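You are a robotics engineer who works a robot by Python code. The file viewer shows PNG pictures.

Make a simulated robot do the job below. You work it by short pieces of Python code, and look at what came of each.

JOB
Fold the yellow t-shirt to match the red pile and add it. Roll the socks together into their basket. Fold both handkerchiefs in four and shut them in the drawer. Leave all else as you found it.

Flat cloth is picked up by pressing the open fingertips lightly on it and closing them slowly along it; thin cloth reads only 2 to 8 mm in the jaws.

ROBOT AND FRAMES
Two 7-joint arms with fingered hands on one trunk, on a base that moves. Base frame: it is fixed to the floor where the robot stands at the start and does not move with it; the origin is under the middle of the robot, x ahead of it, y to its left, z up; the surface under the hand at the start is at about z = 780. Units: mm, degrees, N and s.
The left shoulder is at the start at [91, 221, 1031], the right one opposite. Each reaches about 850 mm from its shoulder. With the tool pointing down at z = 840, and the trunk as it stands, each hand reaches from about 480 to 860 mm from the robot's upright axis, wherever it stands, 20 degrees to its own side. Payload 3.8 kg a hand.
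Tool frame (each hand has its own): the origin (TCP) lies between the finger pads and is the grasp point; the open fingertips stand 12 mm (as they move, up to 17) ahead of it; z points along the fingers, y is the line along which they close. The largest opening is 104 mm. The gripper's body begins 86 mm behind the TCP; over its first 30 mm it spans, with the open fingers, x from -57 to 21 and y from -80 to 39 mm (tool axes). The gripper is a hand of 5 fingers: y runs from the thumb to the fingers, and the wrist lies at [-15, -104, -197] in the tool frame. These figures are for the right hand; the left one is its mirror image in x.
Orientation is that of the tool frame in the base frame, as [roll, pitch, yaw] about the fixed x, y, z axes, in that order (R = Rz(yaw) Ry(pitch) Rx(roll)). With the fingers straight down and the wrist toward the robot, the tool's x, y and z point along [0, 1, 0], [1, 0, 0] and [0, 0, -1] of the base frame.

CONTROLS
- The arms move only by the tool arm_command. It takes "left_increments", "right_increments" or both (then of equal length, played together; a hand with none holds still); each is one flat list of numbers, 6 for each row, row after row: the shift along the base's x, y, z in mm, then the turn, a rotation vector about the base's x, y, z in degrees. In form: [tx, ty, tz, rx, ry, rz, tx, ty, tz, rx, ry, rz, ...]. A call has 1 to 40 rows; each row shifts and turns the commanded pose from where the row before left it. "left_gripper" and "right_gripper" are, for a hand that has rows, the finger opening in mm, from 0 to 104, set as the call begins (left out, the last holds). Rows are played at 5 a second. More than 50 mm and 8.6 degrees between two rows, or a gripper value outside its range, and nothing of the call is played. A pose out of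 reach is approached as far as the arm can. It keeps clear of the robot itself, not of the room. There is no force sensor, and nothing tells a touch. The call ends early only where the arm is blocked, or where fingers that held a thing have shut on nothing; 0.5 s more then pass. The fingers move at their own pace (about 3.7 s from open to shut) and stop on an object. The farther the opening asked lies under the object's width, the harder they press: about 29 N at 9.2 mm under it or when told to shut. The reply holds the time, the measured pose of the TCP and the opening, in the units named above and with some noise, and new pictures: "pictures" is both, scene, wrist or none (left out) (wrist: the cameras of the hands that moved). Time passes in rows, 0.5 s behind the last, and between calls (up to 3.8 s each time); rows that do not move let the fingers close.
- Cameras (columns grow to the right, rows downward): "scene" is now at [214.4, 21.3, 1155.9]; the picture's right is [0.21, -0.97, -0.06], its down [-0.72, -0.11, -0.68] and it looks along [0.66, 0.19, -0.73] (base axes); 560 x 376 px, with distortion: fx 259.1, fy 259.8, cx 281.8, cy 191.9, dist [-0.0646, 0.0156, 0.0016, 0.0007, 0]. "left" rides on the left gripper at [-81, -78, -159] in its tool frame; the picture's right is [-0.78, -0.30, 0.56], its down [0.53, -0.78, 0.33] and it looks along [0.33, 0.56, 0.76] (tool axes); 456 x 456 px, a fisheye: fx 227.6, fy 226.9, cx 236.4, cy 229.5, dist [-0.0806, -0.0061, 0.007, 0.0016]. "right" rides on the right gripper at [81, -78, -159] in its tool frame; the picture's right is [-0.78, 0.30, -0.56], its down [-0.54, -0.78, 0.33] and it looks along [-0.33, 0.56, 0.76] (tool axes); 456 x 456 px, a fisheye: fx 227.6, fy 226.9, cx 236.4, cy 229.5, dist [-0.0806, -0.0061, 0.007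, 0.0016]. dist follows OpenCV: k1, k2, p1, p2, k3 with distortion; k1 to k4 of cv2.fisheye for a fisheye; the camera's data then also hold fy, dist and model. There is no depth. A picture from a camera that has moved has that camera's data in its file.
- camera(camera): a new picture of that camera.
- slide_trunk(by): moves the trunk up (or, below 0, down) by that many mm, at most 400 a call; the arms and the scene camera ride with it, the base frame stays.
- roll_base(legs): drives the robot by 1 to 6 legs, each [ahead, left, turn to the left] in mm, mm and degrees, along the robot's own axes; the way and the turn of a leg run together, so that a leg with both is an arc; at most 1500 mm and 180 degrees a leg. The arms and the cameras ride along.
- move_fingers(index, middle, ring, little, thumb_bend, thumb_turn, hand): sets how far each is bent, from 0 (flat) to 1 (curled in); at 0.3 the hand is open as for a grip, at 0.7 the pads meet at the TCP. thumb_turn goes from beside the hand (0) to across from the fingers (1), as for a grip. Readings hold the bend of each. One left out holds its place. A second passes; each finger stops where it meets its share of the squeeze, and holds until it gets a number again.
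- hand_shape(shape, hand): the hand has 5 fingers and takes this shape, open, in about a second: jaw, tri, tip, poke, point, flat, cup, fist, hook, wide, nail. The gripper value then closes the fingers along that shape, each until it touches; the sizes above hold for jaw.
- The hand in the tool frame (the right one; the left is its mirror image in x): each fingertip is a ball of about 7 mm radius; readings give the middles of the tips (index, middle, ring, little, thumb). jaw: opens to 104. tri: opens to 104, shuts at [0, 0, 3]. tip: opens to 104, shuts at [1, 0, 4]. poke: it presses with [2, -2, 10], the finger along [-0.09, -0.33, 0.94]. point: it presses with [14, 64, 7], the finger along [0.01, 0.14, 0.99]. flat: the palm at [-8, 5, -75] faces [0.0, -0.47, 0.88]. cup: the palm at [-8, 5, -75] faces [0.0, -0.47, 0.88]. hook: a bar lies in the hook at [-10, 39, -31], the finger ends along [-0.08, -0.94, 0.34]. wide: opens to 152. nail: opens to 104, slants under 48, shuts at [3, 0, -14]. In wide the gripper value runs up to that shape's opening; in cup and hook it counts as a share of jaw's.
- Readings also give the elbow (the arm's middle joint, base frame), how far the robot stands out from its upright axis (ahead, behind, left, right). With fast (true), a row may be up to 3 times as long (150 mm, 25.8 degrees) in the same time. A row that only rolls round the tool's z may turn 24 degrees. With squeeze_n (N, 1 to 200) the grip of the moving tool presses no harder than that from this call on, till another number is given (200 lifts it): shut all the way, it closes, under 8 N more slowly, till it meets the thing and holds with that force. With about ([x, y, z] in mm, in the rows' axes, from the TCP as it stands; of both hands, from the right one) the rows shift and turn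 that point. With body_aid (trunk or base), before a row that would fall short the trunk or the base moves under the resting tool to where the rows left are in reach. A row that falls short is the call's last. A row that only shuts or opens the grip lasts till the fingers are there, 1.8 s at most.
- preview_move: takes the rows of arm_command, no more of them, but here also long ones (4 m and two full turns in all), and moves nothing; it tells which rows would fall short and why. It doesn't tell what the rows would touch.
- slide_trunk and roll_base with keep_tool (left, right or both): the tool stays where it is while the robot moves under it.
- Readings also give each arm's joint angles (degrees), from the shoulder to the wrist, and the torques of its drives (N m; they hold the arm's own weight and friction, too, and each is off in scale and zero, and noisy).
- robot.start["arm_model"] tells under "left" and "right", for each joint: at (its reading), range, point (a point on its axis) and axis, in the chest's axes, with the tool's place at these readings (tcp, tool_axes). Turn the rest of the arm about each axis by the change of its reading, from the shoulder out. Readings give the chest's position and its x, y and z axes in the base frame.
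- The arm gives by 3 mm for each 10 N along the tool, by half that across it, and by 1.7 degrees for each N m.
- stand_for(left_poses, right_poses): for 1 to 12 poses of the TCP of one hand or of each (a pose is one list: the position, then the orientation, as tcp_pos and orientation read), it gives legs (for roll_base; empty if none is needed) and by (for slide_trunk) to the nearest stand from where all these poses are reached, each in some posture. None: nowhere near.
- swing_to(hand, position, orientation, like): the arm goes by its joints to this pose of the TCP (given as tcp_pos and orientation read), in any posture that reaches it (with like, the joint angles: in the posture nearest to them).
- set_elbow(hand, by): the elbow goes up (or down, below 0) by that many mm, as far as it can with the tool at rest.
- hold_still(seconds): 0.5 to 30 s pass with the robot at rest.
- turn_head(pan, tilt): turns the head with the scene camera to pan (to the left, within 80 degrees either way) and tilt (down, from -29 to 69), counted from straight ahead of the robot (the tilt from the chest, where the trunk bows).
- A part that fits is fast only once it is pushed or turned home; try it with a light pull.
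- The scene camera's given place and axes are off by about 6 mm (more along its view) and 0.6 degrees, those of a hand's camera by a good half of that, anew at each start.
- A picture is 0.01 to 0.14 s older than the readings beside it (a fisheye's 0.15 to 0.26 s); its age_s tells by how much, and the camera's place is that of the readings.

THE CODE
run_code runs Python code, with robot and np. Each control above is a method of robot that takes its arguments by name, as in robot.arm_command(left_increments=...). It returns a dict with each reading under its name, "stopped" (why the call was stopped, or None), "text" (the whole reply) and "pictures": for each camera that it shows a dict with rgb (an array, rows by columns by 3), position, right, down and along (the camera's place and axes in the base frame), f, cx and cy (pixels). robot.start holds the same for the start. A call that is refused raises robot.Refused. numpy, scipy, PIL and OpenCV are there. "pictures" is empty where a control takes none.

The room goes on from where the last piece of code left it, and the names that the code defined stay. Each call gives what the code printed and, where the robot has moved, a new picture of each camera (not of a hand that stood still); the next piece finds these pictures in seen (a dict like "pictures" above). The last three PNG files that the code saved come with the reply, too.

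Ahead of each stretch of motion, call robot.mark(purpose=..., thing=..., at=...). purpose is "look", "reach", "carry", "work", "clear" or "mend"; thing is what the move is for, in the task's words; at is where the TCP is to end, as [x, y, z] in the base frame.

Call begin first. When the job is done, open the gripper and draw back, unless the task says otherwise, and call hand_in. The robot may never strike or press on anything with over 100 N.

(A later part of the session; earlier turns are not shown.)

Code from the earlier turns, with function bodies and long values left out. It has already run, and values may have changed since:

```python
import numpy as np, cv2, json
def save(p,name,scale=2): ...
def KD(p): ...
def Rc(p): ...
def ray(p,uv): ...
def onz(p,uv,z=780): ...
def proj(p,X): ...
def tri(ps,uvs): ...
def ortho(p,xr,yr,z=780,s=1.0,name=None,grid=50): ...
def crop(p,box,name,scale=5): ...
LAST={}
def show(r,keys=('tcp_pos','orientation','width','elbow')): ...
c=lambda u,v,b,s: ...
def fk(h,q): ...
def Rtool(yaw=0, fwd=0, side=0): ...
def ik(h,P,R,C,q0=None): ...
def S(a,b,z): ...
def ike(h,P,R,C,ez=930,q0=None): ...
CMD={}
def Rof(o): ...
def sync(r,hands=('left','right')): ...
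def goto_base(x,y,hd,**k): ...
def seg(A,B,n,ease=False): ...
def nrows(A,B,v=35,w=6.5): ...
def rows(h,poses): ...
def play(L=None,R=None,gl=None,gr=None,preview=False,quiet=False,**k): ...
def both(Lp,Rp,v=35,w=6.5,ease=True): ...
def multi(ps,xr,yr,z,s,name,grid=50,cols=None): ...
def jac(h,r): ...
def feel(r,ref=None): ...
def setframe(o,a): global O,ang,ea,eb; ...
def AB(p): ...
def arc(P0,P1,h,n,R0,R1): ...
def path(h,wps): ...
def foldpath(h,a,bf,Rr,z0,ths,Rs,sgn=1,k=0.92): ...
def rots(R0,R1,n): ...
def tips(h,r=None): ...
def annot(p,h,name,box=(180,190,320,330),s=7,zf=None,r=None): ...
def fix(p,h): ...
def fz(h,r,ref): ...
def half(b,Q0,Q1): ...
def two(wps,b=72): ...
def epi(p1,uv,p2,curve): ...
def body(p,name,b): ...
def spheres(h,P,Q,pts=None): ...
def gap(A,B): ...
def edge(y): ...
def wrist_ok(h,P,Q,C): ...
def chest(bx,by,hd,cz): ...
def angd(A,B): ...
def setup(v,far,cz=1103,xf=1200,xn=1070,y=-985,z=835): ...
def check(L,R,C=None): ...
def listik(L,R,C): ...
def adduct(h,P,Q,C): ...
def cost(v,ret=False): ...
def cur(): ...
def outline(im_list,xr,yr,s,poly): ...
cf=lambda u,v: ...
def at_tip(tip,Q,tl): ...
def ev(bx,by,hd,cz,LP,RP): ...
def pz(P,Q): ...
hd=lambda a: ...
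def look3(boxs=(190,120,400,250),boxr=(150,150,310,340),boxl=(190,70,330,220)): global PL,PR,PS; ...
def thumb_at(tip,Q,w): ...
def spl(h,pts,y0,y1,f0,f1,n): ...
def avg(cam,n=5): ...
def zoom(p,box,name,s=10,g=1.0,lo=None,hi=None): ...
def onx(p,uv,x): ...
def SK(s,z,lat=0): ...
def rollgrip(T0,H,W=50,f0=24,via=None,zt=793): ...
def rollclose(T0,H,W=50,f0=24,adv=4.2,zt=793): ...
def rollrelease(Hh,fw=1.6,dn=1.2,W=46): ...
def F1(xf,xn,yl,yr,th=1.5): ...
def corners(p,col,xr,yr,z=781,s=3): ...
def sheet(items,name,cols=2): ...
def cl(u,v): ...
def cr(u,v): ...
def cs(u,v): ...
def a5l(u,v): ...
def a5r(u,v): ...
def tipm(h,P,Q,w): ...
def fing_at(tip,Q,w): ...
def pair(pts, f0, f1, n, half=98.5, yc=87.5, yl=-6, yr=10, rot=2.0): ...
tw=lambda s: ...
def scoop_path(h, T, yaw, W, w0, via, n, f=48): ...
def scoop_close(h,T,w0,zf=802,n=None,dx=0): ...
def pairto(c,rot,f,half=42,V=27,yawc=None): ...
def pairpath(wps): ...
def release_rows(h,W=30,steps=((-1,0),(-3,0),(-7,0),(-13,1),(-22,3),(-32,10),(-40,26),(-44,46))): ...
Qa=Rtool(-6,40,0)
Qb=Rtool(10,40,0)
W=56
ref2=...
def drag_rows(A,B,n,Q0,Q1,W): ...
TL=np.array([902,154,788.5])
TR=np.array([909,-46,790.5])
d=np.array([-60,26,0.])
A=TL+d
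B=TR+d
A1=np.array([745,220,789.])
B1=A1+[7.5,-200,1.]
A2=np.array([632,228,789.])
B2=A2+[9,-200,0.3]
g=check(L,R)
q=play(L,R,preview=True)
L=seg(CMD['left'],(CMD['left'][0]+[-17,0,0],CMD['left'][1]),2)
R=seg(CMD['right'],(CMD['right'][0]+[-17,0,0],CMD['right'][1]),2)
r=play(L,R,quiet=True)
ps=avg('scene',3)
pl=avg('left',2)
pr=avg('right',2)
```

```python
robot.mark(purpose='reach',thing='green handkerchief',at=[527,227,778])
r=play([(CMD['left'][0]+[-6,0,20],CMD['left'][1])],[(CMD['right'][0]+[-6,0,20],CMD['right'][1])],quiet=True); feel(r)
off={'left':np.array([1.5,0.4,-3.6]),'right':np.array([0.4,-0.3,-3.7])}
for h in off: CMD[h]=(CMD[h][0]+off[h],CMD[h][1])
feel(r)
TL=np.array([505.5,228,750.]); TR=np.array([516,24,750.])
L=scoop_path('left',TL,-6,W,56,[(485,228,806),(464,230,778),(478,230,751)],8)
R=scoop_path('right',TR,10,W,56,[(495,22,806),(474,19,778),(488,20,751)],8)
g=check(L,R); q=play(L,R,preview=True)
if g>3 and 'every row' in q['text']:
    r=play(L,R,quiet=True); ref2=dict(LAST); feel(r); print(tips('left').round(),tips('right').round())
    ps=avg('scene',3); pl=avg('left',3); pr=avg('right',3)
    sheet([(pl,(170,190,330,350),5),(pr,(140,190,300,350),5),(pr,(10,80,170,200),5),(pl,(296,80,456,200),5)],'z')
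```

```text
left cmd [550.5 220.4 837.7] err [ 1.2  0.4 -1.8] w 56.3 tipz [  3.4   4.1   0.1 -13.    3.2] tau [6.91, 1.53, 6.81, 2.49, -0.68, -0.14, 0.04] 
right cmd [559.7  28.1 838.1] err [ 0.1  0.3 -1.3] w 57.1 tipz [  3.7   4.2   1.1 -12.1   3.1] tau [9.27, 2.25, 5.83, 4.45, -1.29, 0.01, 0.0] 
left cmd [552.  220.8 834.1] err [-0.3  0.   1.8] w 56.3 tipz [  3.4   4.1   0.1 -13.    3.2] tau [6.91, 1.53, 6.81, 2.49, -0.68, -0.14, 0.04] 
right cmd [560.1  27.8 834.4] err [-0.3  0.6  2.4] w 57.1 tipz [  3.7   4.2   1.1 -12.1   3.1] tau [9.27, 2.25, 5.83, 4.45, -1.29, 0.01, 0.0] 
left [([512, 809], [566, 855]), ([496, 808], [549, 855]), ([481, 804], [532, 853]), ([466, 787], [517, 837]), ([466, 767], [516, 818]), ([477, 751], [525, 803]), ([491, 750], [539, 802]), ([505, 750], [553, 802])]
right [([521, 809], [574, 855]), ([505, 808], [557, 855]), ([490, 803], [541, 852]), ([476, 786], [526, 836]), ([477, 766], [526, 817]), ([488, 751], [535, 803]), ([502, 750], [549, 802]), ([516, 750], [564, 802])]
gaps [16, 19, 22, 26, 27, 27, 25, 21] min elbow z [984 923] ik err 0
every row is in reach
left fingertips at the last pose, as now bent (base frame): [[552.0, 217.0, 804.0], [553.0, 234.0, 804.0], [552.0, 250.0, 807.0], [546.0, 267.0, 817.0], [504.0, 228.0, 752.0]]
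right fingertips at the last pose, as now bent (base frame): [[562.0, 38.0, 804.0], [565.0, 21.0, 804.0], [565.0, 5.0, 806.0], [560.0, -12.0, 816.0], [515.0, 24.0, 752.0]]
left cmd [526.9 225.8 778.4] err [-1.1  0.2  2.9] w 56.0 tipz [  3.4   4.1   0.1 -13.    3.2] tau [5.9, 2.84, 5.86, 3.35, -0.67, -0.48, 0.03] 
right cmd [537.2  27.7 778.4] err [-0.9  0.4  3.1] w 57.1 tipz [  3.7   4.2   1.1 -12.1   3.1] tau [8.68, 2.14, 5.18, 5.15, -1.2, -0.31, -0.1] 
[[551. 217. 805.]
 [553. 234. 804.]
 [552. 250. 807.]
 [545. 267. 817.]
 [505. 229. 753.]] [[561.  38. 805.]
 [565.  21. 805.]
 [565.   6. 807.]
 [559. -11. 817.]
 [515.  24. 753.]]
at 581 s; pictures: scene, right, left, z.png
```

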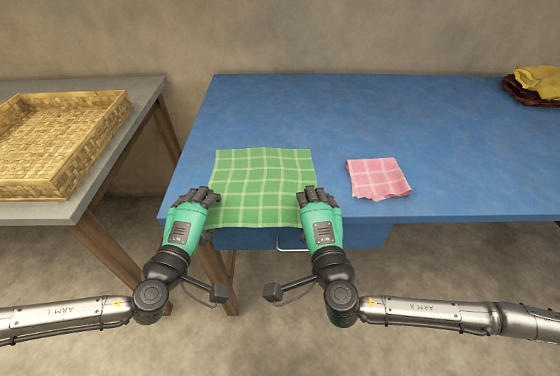

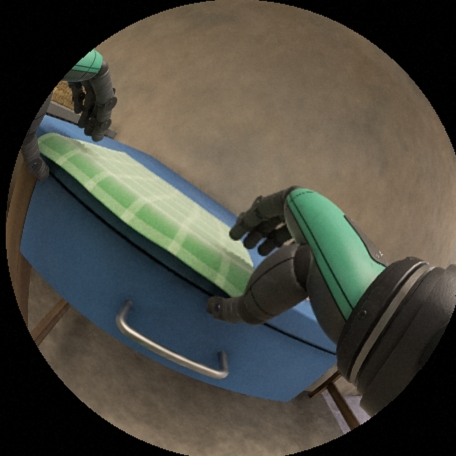

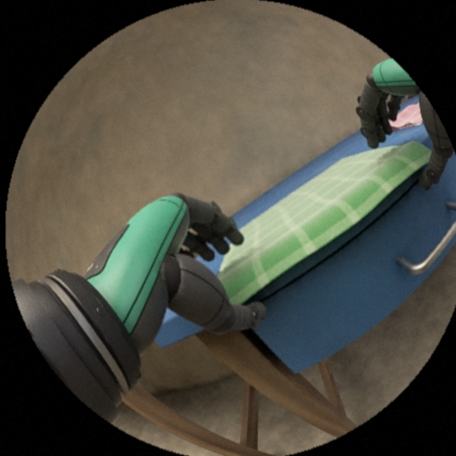

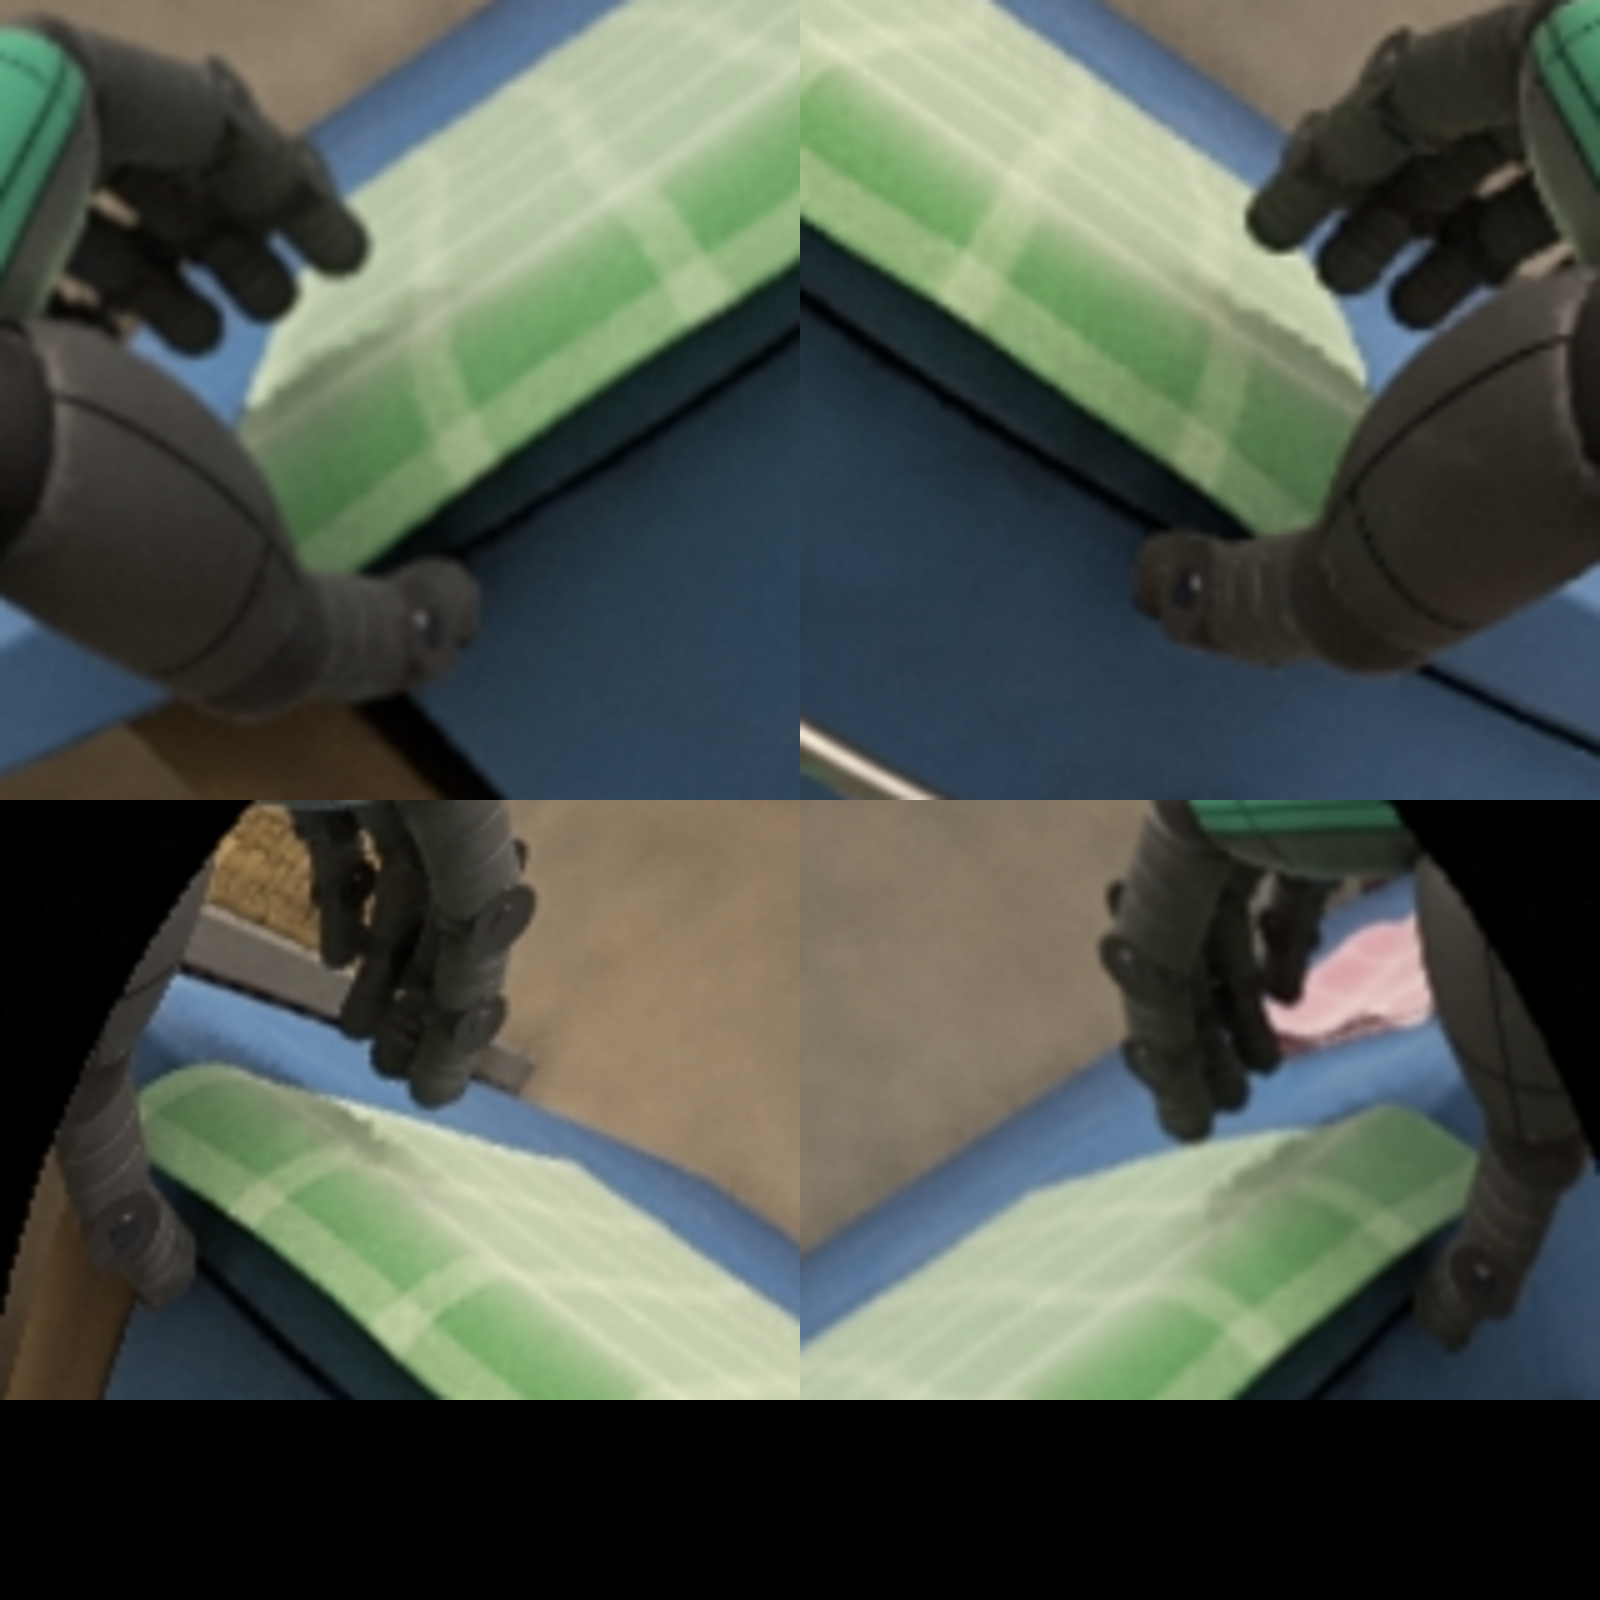

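```python
for h in('left','right'): CMD[h]=(CMD[h][0]+[0,0,2.1],CMD[h][1])
robot.mark(purpose='work',thing='green handkerchief',at=[510,228,797])
L=scoop_close('left',TL+[1.5,0,0],56,800,dx=0); R=scoop_close('right',TR+[1.5,0,0],56,800,dx=0)
if check(L,R)>5:
    r=play(L,R,gl=0,gr=0,quiet=True); feel(r); print(r['left_fingertips'],r['right_fingertips'])
    pl=avg('left',2); pr=avg('right',2)
    sheet([(pl,(170,190,330,350),5),(pr,(140,190,300,350),5),(pr,(10,80,170,200),5),(pl,(296,80,456,200),5)],'z')
```

```text
gaps [22, 22, 23, 23, 24, 24, 25, 25, 26, 27, 27] min elbow z [984 925] ik err 0
left cmd [509.8 227.7 796.4] err [-1.3 -0.2 -0.1] w 0.0 tipz [  4.6   3.5  -0.3 -12.2   4.3] tau [5.74, 2.08, 5.94, 3.09, -0.67, -0.33, 0.06] 
right cmd [520.2  24.5 796.4] err [0.1 0.7 0.3] w 0.0 tipz [  3.8   5.3   0.2 -12.5   4.8] tau [7.89, 1.41, 4.82, 4.92, -1.21, -0.17, -0.02] 
[[-6.9, 5.4, 4.6], [11.0, 1.1, 3.5], [27.1, 0.0, -0.3], [43.0, 1.3, -12.2], [0.2, -8.5, 4.3]] [[5.5, 4.6, 3.8], [-10.8, 3.5, 5.3], [-27.3, -0.6, 0.2], [-43.3, 1.6, -12.5], [0.6, -8.2, 4.8]]
at 586 s; pictures: scene, right, left, z.png
```

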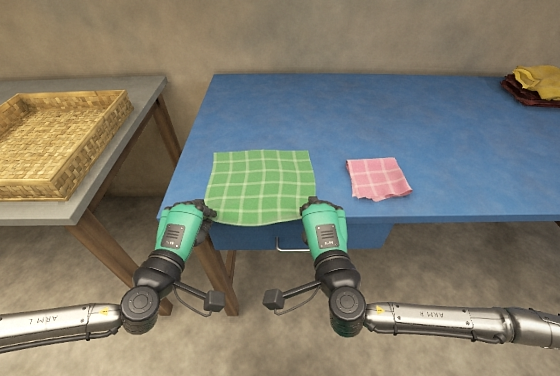

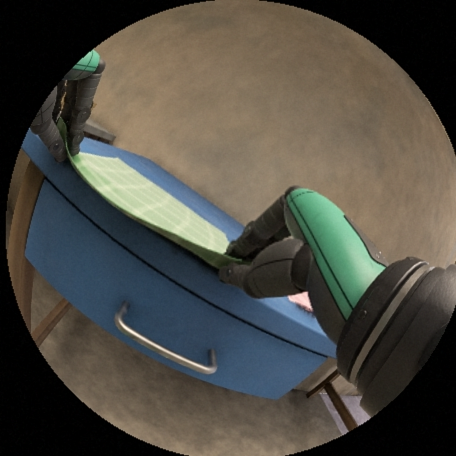

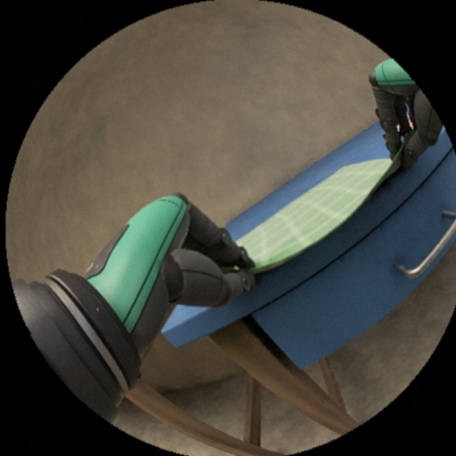

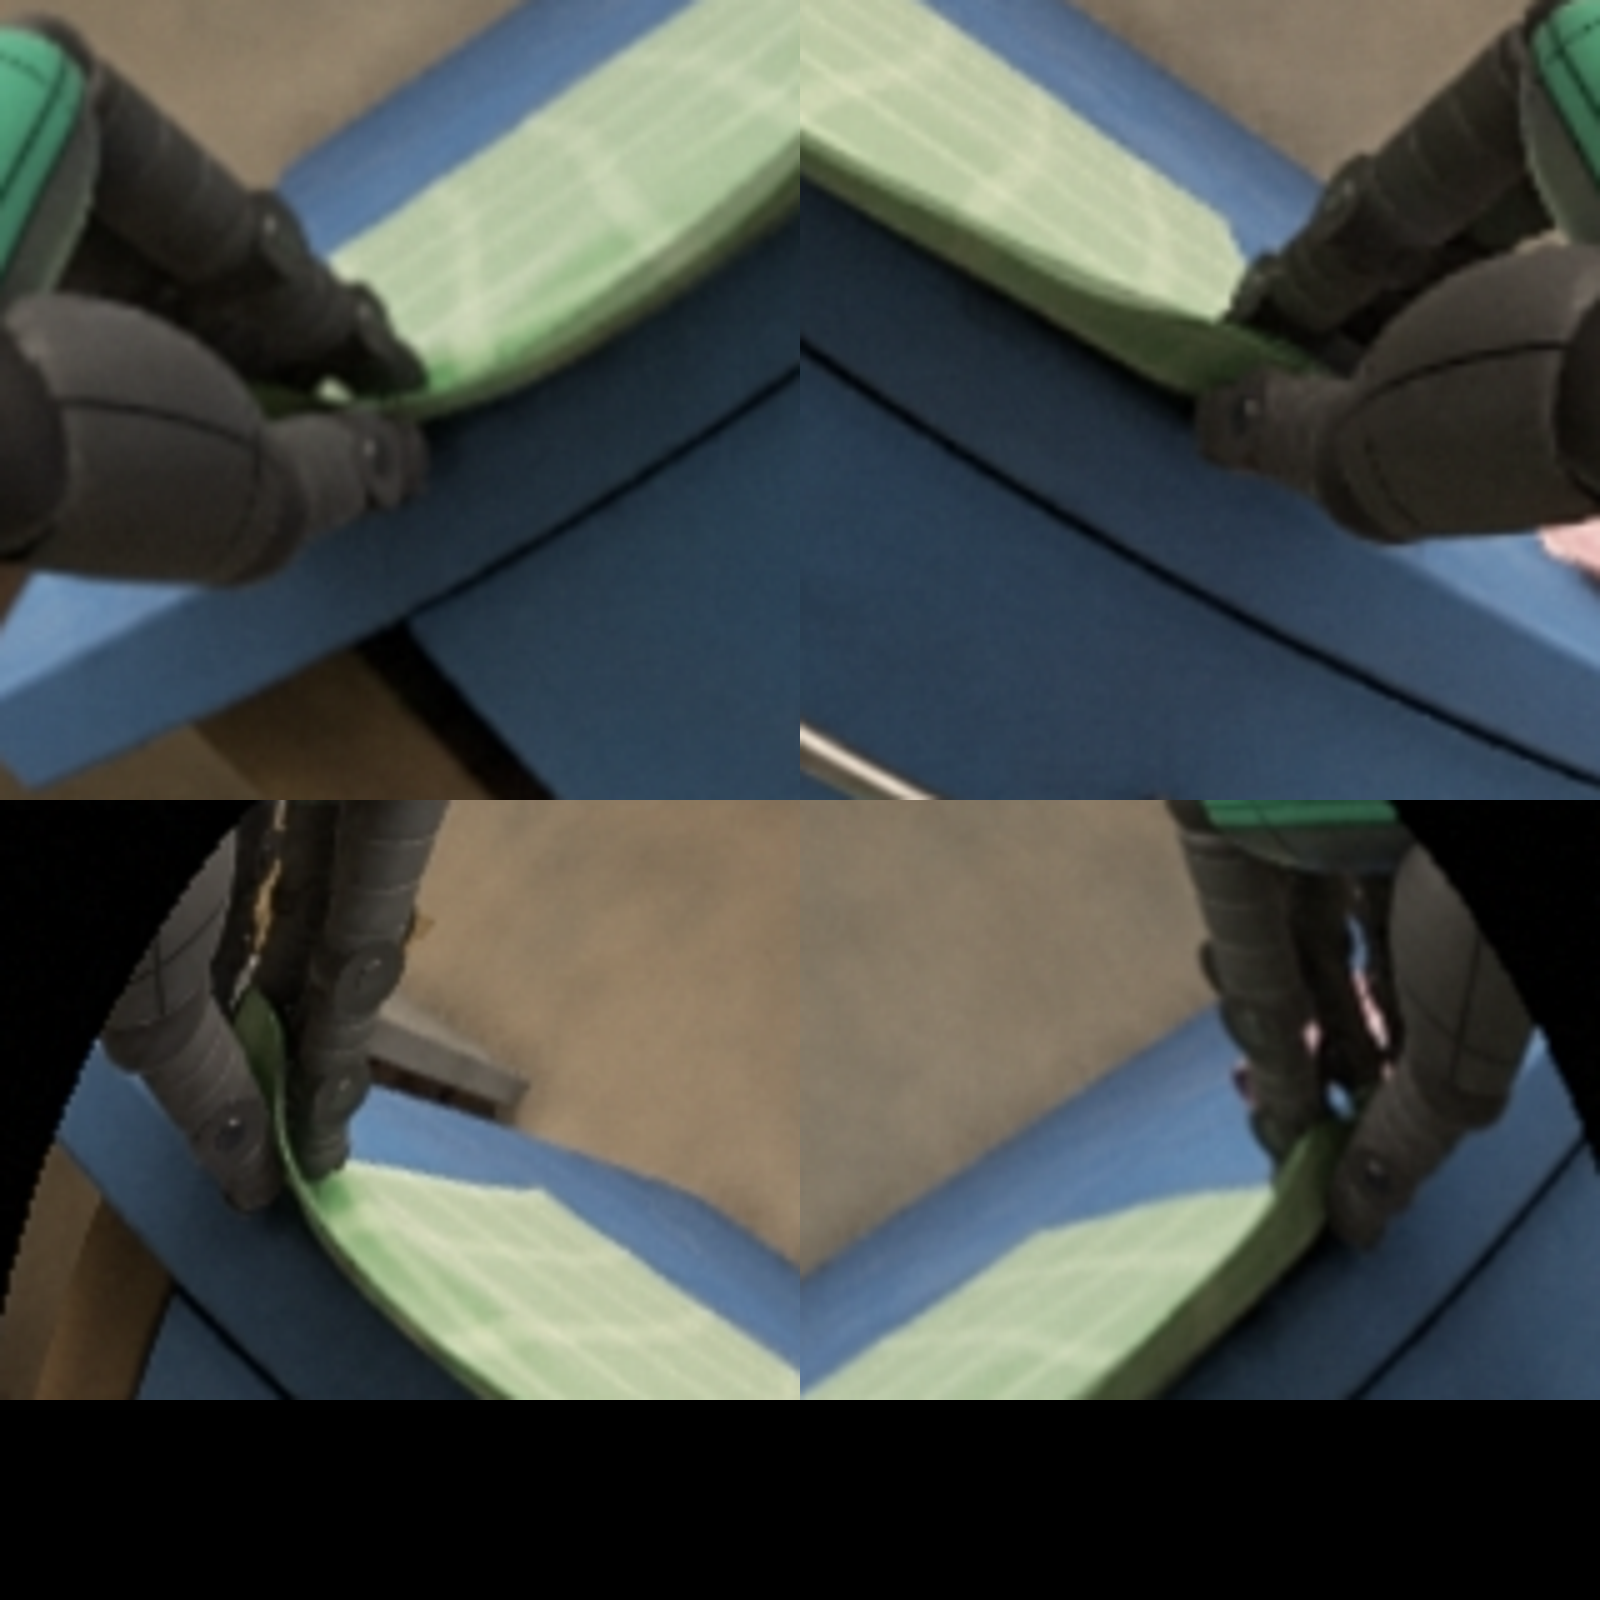

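```python
robot.mark(purpose='work',thing='green handkerchief',at=[555,228,1052])
kw=dict(half=102,yc=126,yl=-6,yr=10,rot=2.6)
L,R=pair([(542,860),(575,960),(558,1052)],48,32,12,**kw)
g=check(L,R); q=play(L,R,preview=True)
if g>5 and 'every row' in q['text']:
    r=play(L,R,quiet=True); print(r['left_fingertips'],r['right_fingertips'],r['left_elbow'],r['right_elbow'])
```

```text
gaps [27, 26, 26, 26, 25, 25, 24, 24, 23, 22, 22, 21] min elbow z [1001  935] ik err 0
every row is in reach
left fingertips at the last pose, as now bent (base frame): [[558.0, 222.0, 1051.0], [556.0, 239.0, 1050.0], [555.0, 256.0, 1052.0], [551.0, 272.0, 1063.0], [548.0, 229.0, 1045.0]]
right fingertips at the last pose, as now bent (base frame): [[567.0, 33.0, 1050.0], [572.0, 15.0, 1051.0], [567.0, -3.0, 1051.0], [565.0, -19.0, 1064.0], [561.0, 25.0, 1046.0]]
[[-5.9, 5.5, 4.6], [11.0, 1.1, 3.5], [27.1, 0.0, -0.3], [43.0, 1.3, -12.2], [0.2, -8.5, 4.3]] [[8.0, 3.8, 4.9], [-11.7, 5.1, 5.2], [-28.3, -0.9, 0.6], [-43.3, 1.6, -12.5], [0.9, -5.7, 2.8]] [196.0, 540.1, 1099.1] [330.0, -329.9, 1050.0]
at 591 s; pictures: scene, right, left
```

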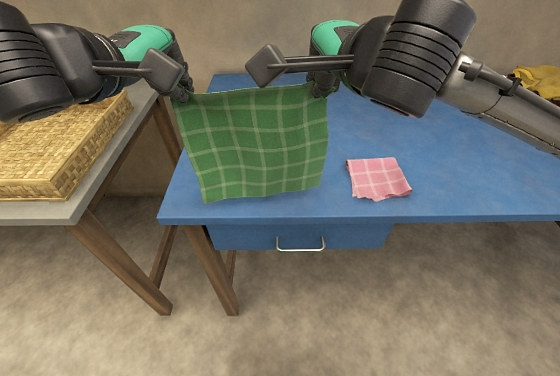

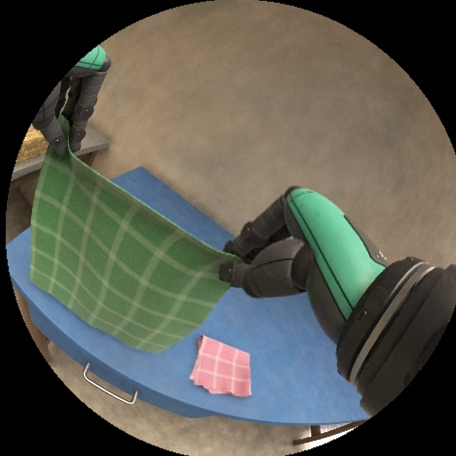

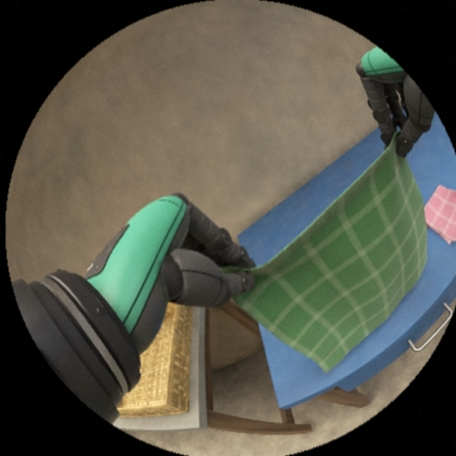

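```python
ps=avg('scene',3); pl=avg('left',3); pr=avg('right',3)
sheet([(pl,(220,110,456,390),4),(pr,(15,110,260,390),4),(ps,(160,65,350,215),5)],'z')
```

```text
at 594 s; pictures: none, as the robot has not moved
```

```python
sheet([(pl,(220,110,456,390),3),(pr,(15,110,260,390),3)],'z3'); sheet([(ps,(160,65,350,215),5)],'z2',cols=1)
```

```text
at 594 s; pictures: z3.png, z2.png
```

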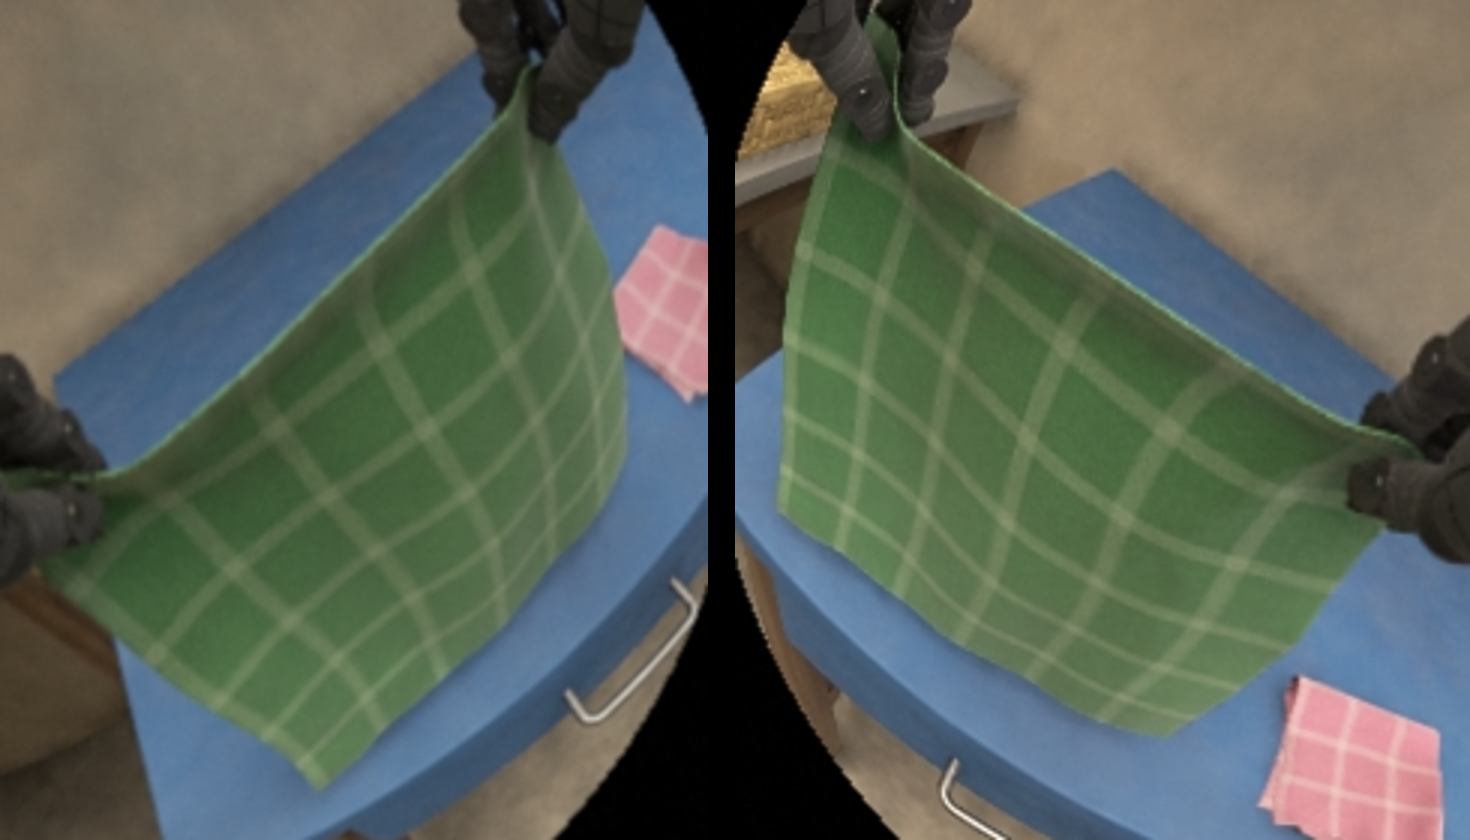

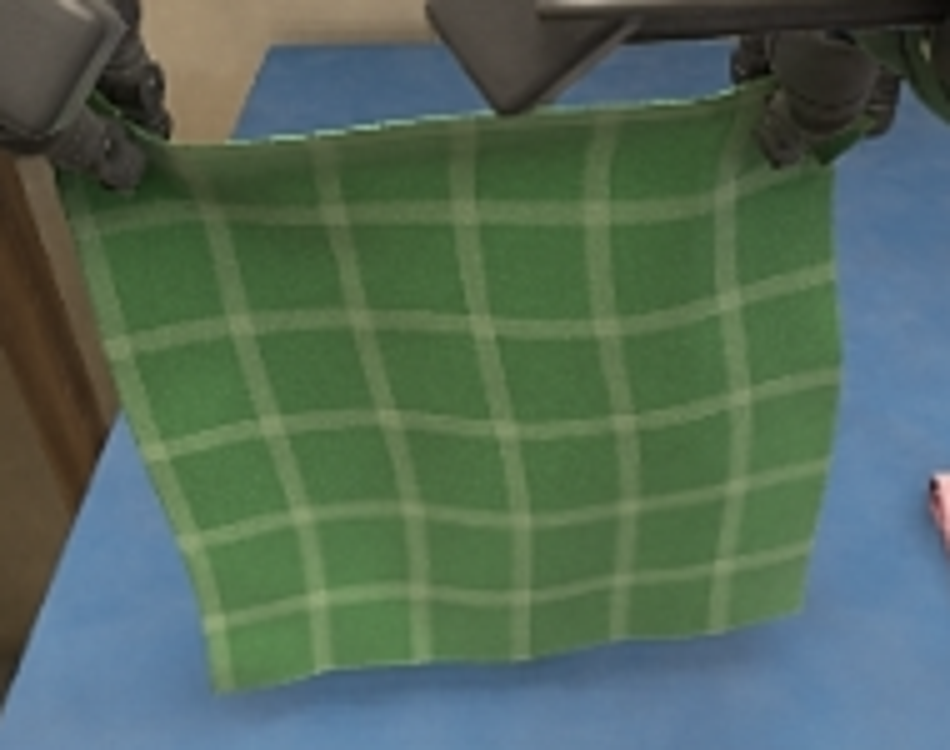

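```python
robot.mark(purpose='work',thing='green handkerchief',at=[725,228,897])
kw=dict(half=102.5,yc=126,yl=-6,yr=10,rot=2.4)
L,R=pair([(585,1036),(652,975),(726,897)],32,32,10,**kw)
g=check(L,R); q=play(L,R,preview=True)
if g>5 and 'every row' in q['text']:
    r=play(L,R,quiet=True)
    ps=avg('scene',3); pl=avg('left',3); pr=avg('right',3)
    multi([ps,pl,pr],(540,780),(-40,280),781,2.0,'m',cols=3)
```

```text
gaps [22, 22, 22, 22, 22, 22, 22, 22, 22, 22] min elbow z [1036  996] ik err 0
every row is in reach
left fingertips at the last pose, as now bent (base frame): [[727.0, 222.0, 896.0], [724.0, 239.0, 895.0], [723.0, 257.0, 898.0], [719.0, 272.0, 908.0], [716.0, 229.0, 890.0]]
right fingertips at the last pose, as now bent (base frame): [[735.0, 33.0, 895.0], [739.0, 14.0, 896.0], [735.0, -4.0, 896.0], [733.0, -19.0, 909.0], [728.0, 24.0, 892.0]]
at 601 s; pictures: scene, right, left, m.png
```

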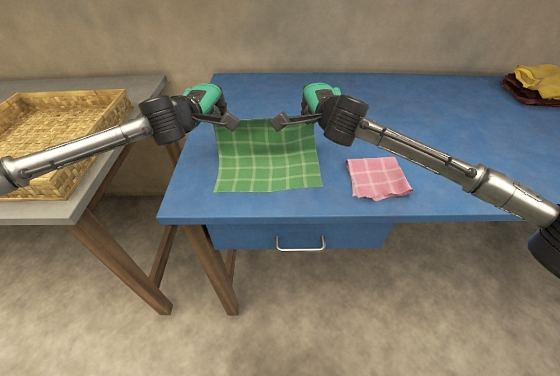

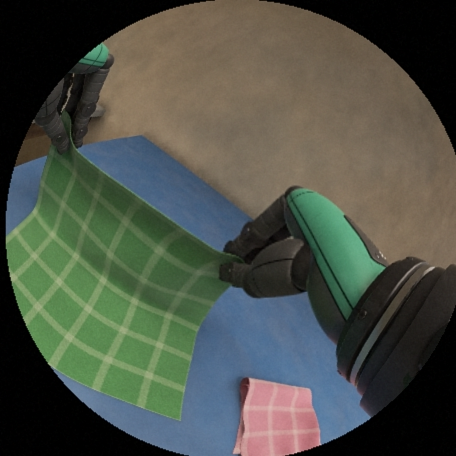

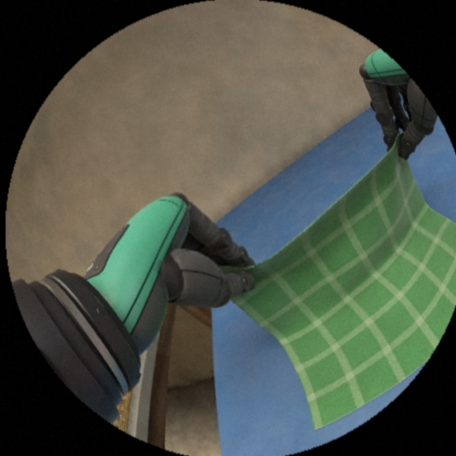

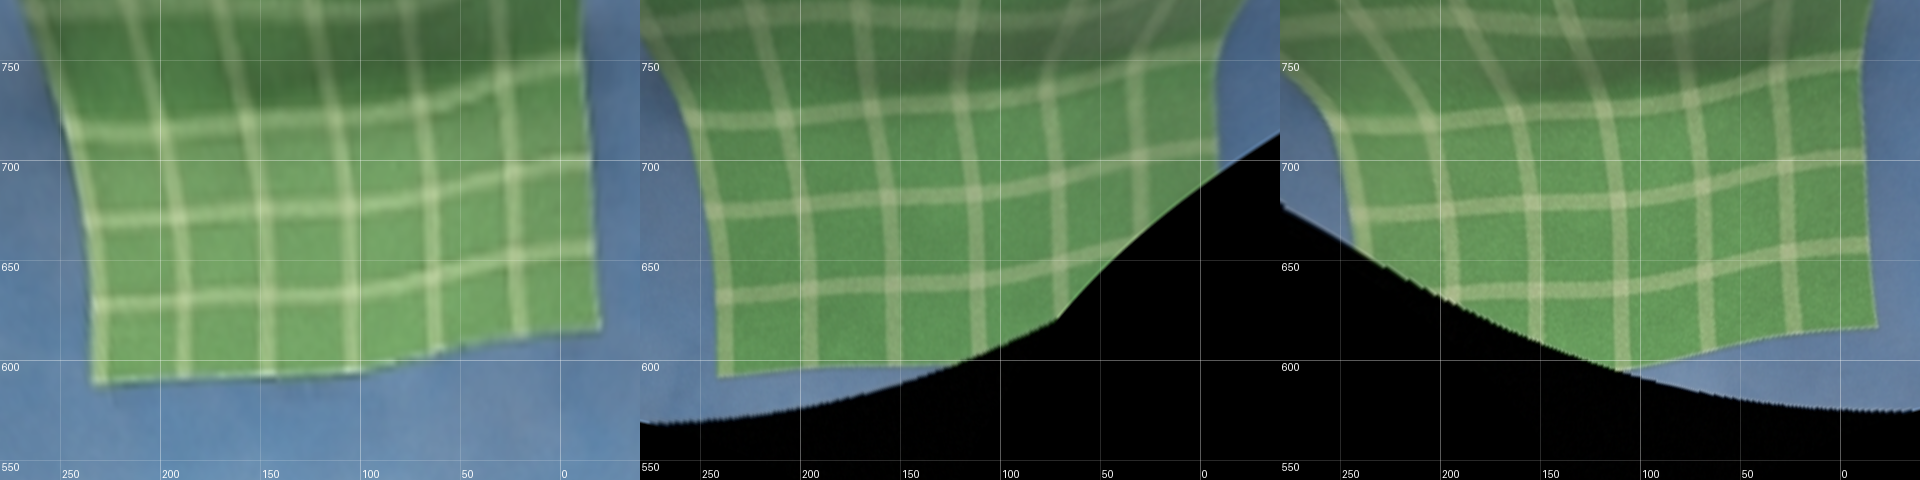

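```python
robot.mark(purpose='work',thing='green handkerchief',at=[611,213,806])
wp=[pairto((705,123,888),3.2,33,102.5,8),pairto((678,119,868),4.4,34.5,102.5,8),pairto((650,115,843),5.6,36,102.5,8),pairto((631,112,819),6.6,37,102.5,8),pairto((624,111,806),7,38,102.5,8)]
L,R=pairpath([(w_,n_) for w_,n_ in zip(wp,(2,1,1,1,2))])
g=check(L,R); q=play(L,R,preview=True)
if g>5 and 'every row' in q['text']:
    r=play(L,R,quiet=True)
    ps=avg('scene',3); pl=avg('left',3); pr=avg('right',3)
    multi([ps],(560,780),(-50,280),783,3.5,'m',cols=1,grid=20)
    sheet([(pl,(170,110,456,340),3),(pr,(20,110,306,340),3)],'z3')
```

```text
gaps [23, 23, 24, 24, 25, 25, 25] min elbow z [980 943] ik err 0
every row is in reach
left fingertips at the last pose, as now bent (base frame): [[617.0, 207.0, 806.0], [614.0, 224.0, 804.0], [611.0, 241.0, 807.0], [604.0, 256.0, 817.0], [606.0, 213.0, 798.0]]
right fingertips at the last pose, as now bent (base frame): [[641.0, 19.0, 805.0], [646.0, 1.0, 805.0], [644.0, -18.0, 805.0], [642.0, -34.0, 818.0], [634.0, 10.0, 801.0]]
at 605 s; pictures: scene, right, left, m.png, z3.png
```

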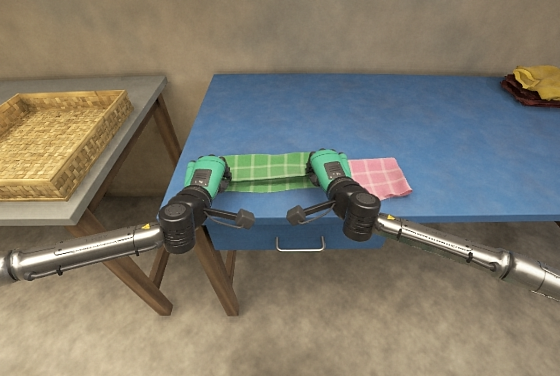

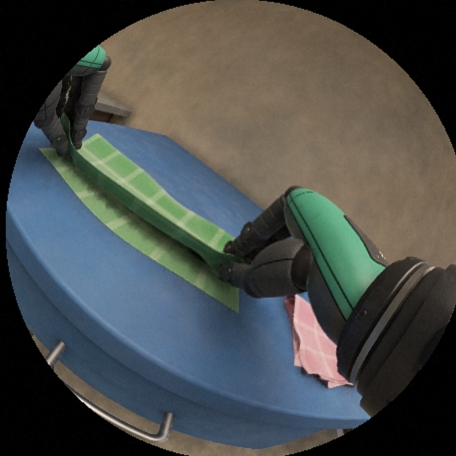

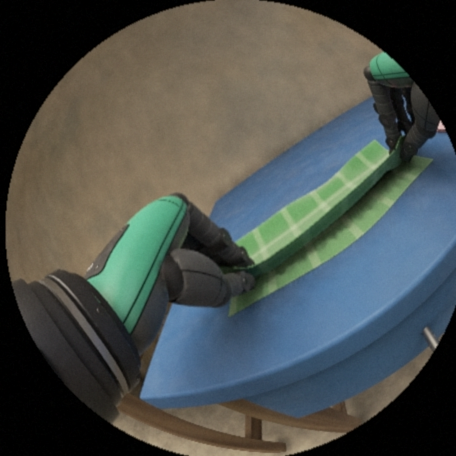

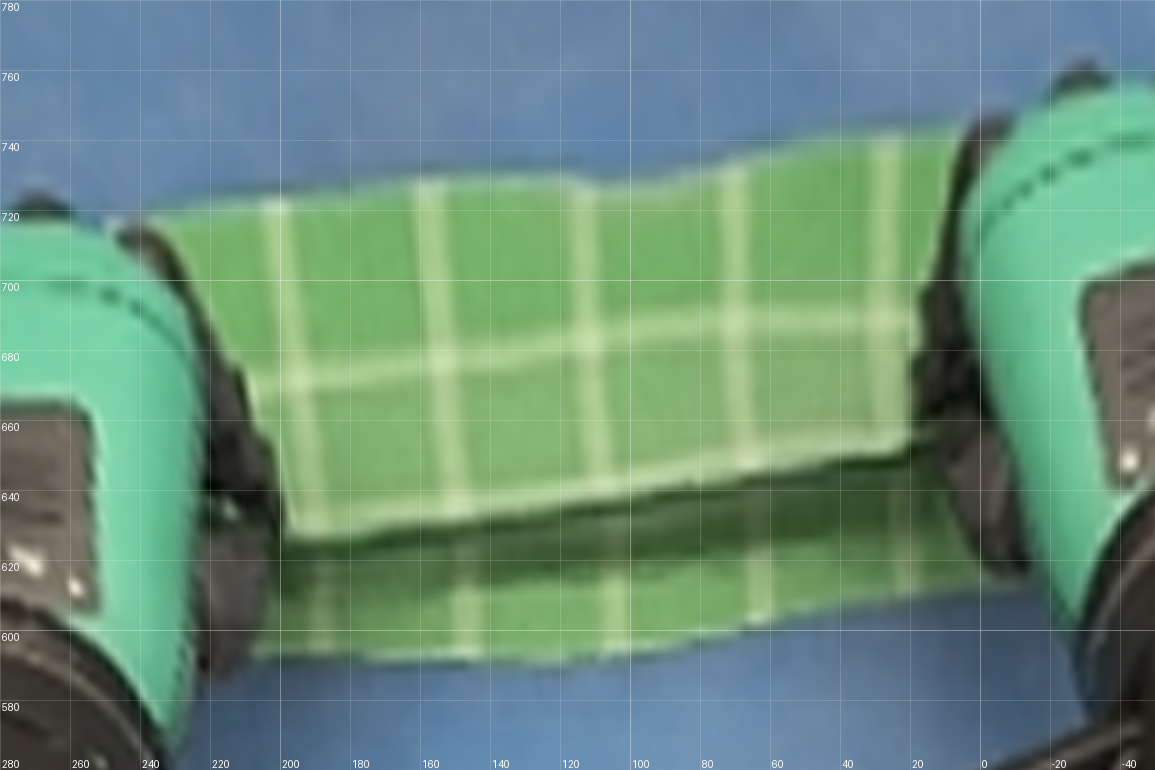

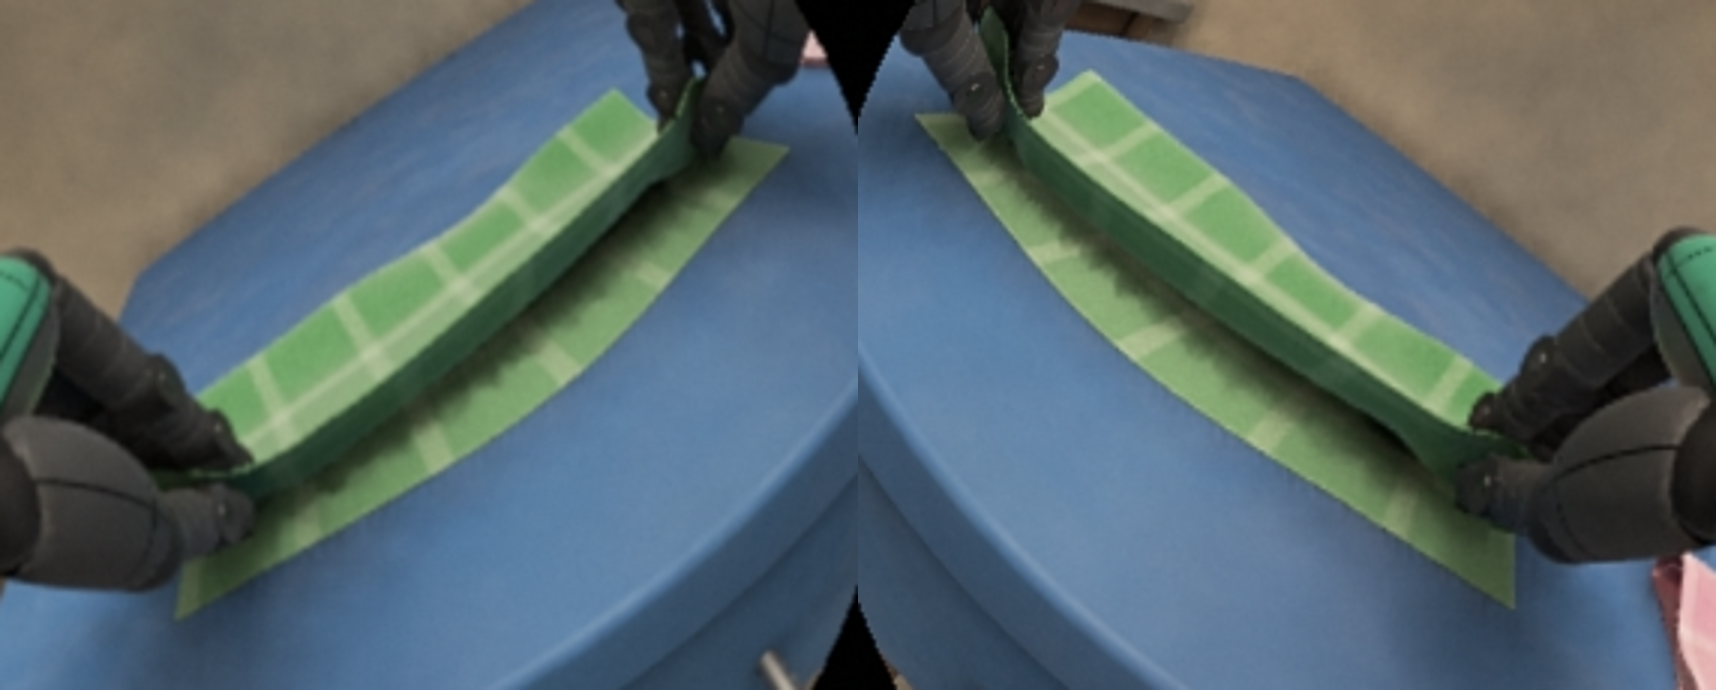

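```python
robot.mark(purpose='clear',thing='green handkerchief',at=[580,210,860])
d=np.array([2,-2,-2.])
r=play([(CMD['left'][0]+d,CMD['left'][1])],[(CMD['right'][0]+d,CMD['right'][1])],quiet=True)
L=release_rows('left',40); R=release_rows('right',40)
if check(L,R)>3:
    r=play(L,R,gl=40,gr=40,quiet=True)
    ps=avg('scene',3); pl=avg('left',3); pr=avg('right',3)
    multi([ps],(560,780),(-50,280),783,3.5,'m',cols=1,grid=20)
    sheet([(pl,(170,110,456,370),3),(pr,(20,110,306,370),3)],'z3')
```

```text
gaps [25, 25, 25, 26, 28, 30, 32, 33] min elbow z [979 945] ik err 0
at 608 s; pictures: scene, right, left, m.png, z3.png
```

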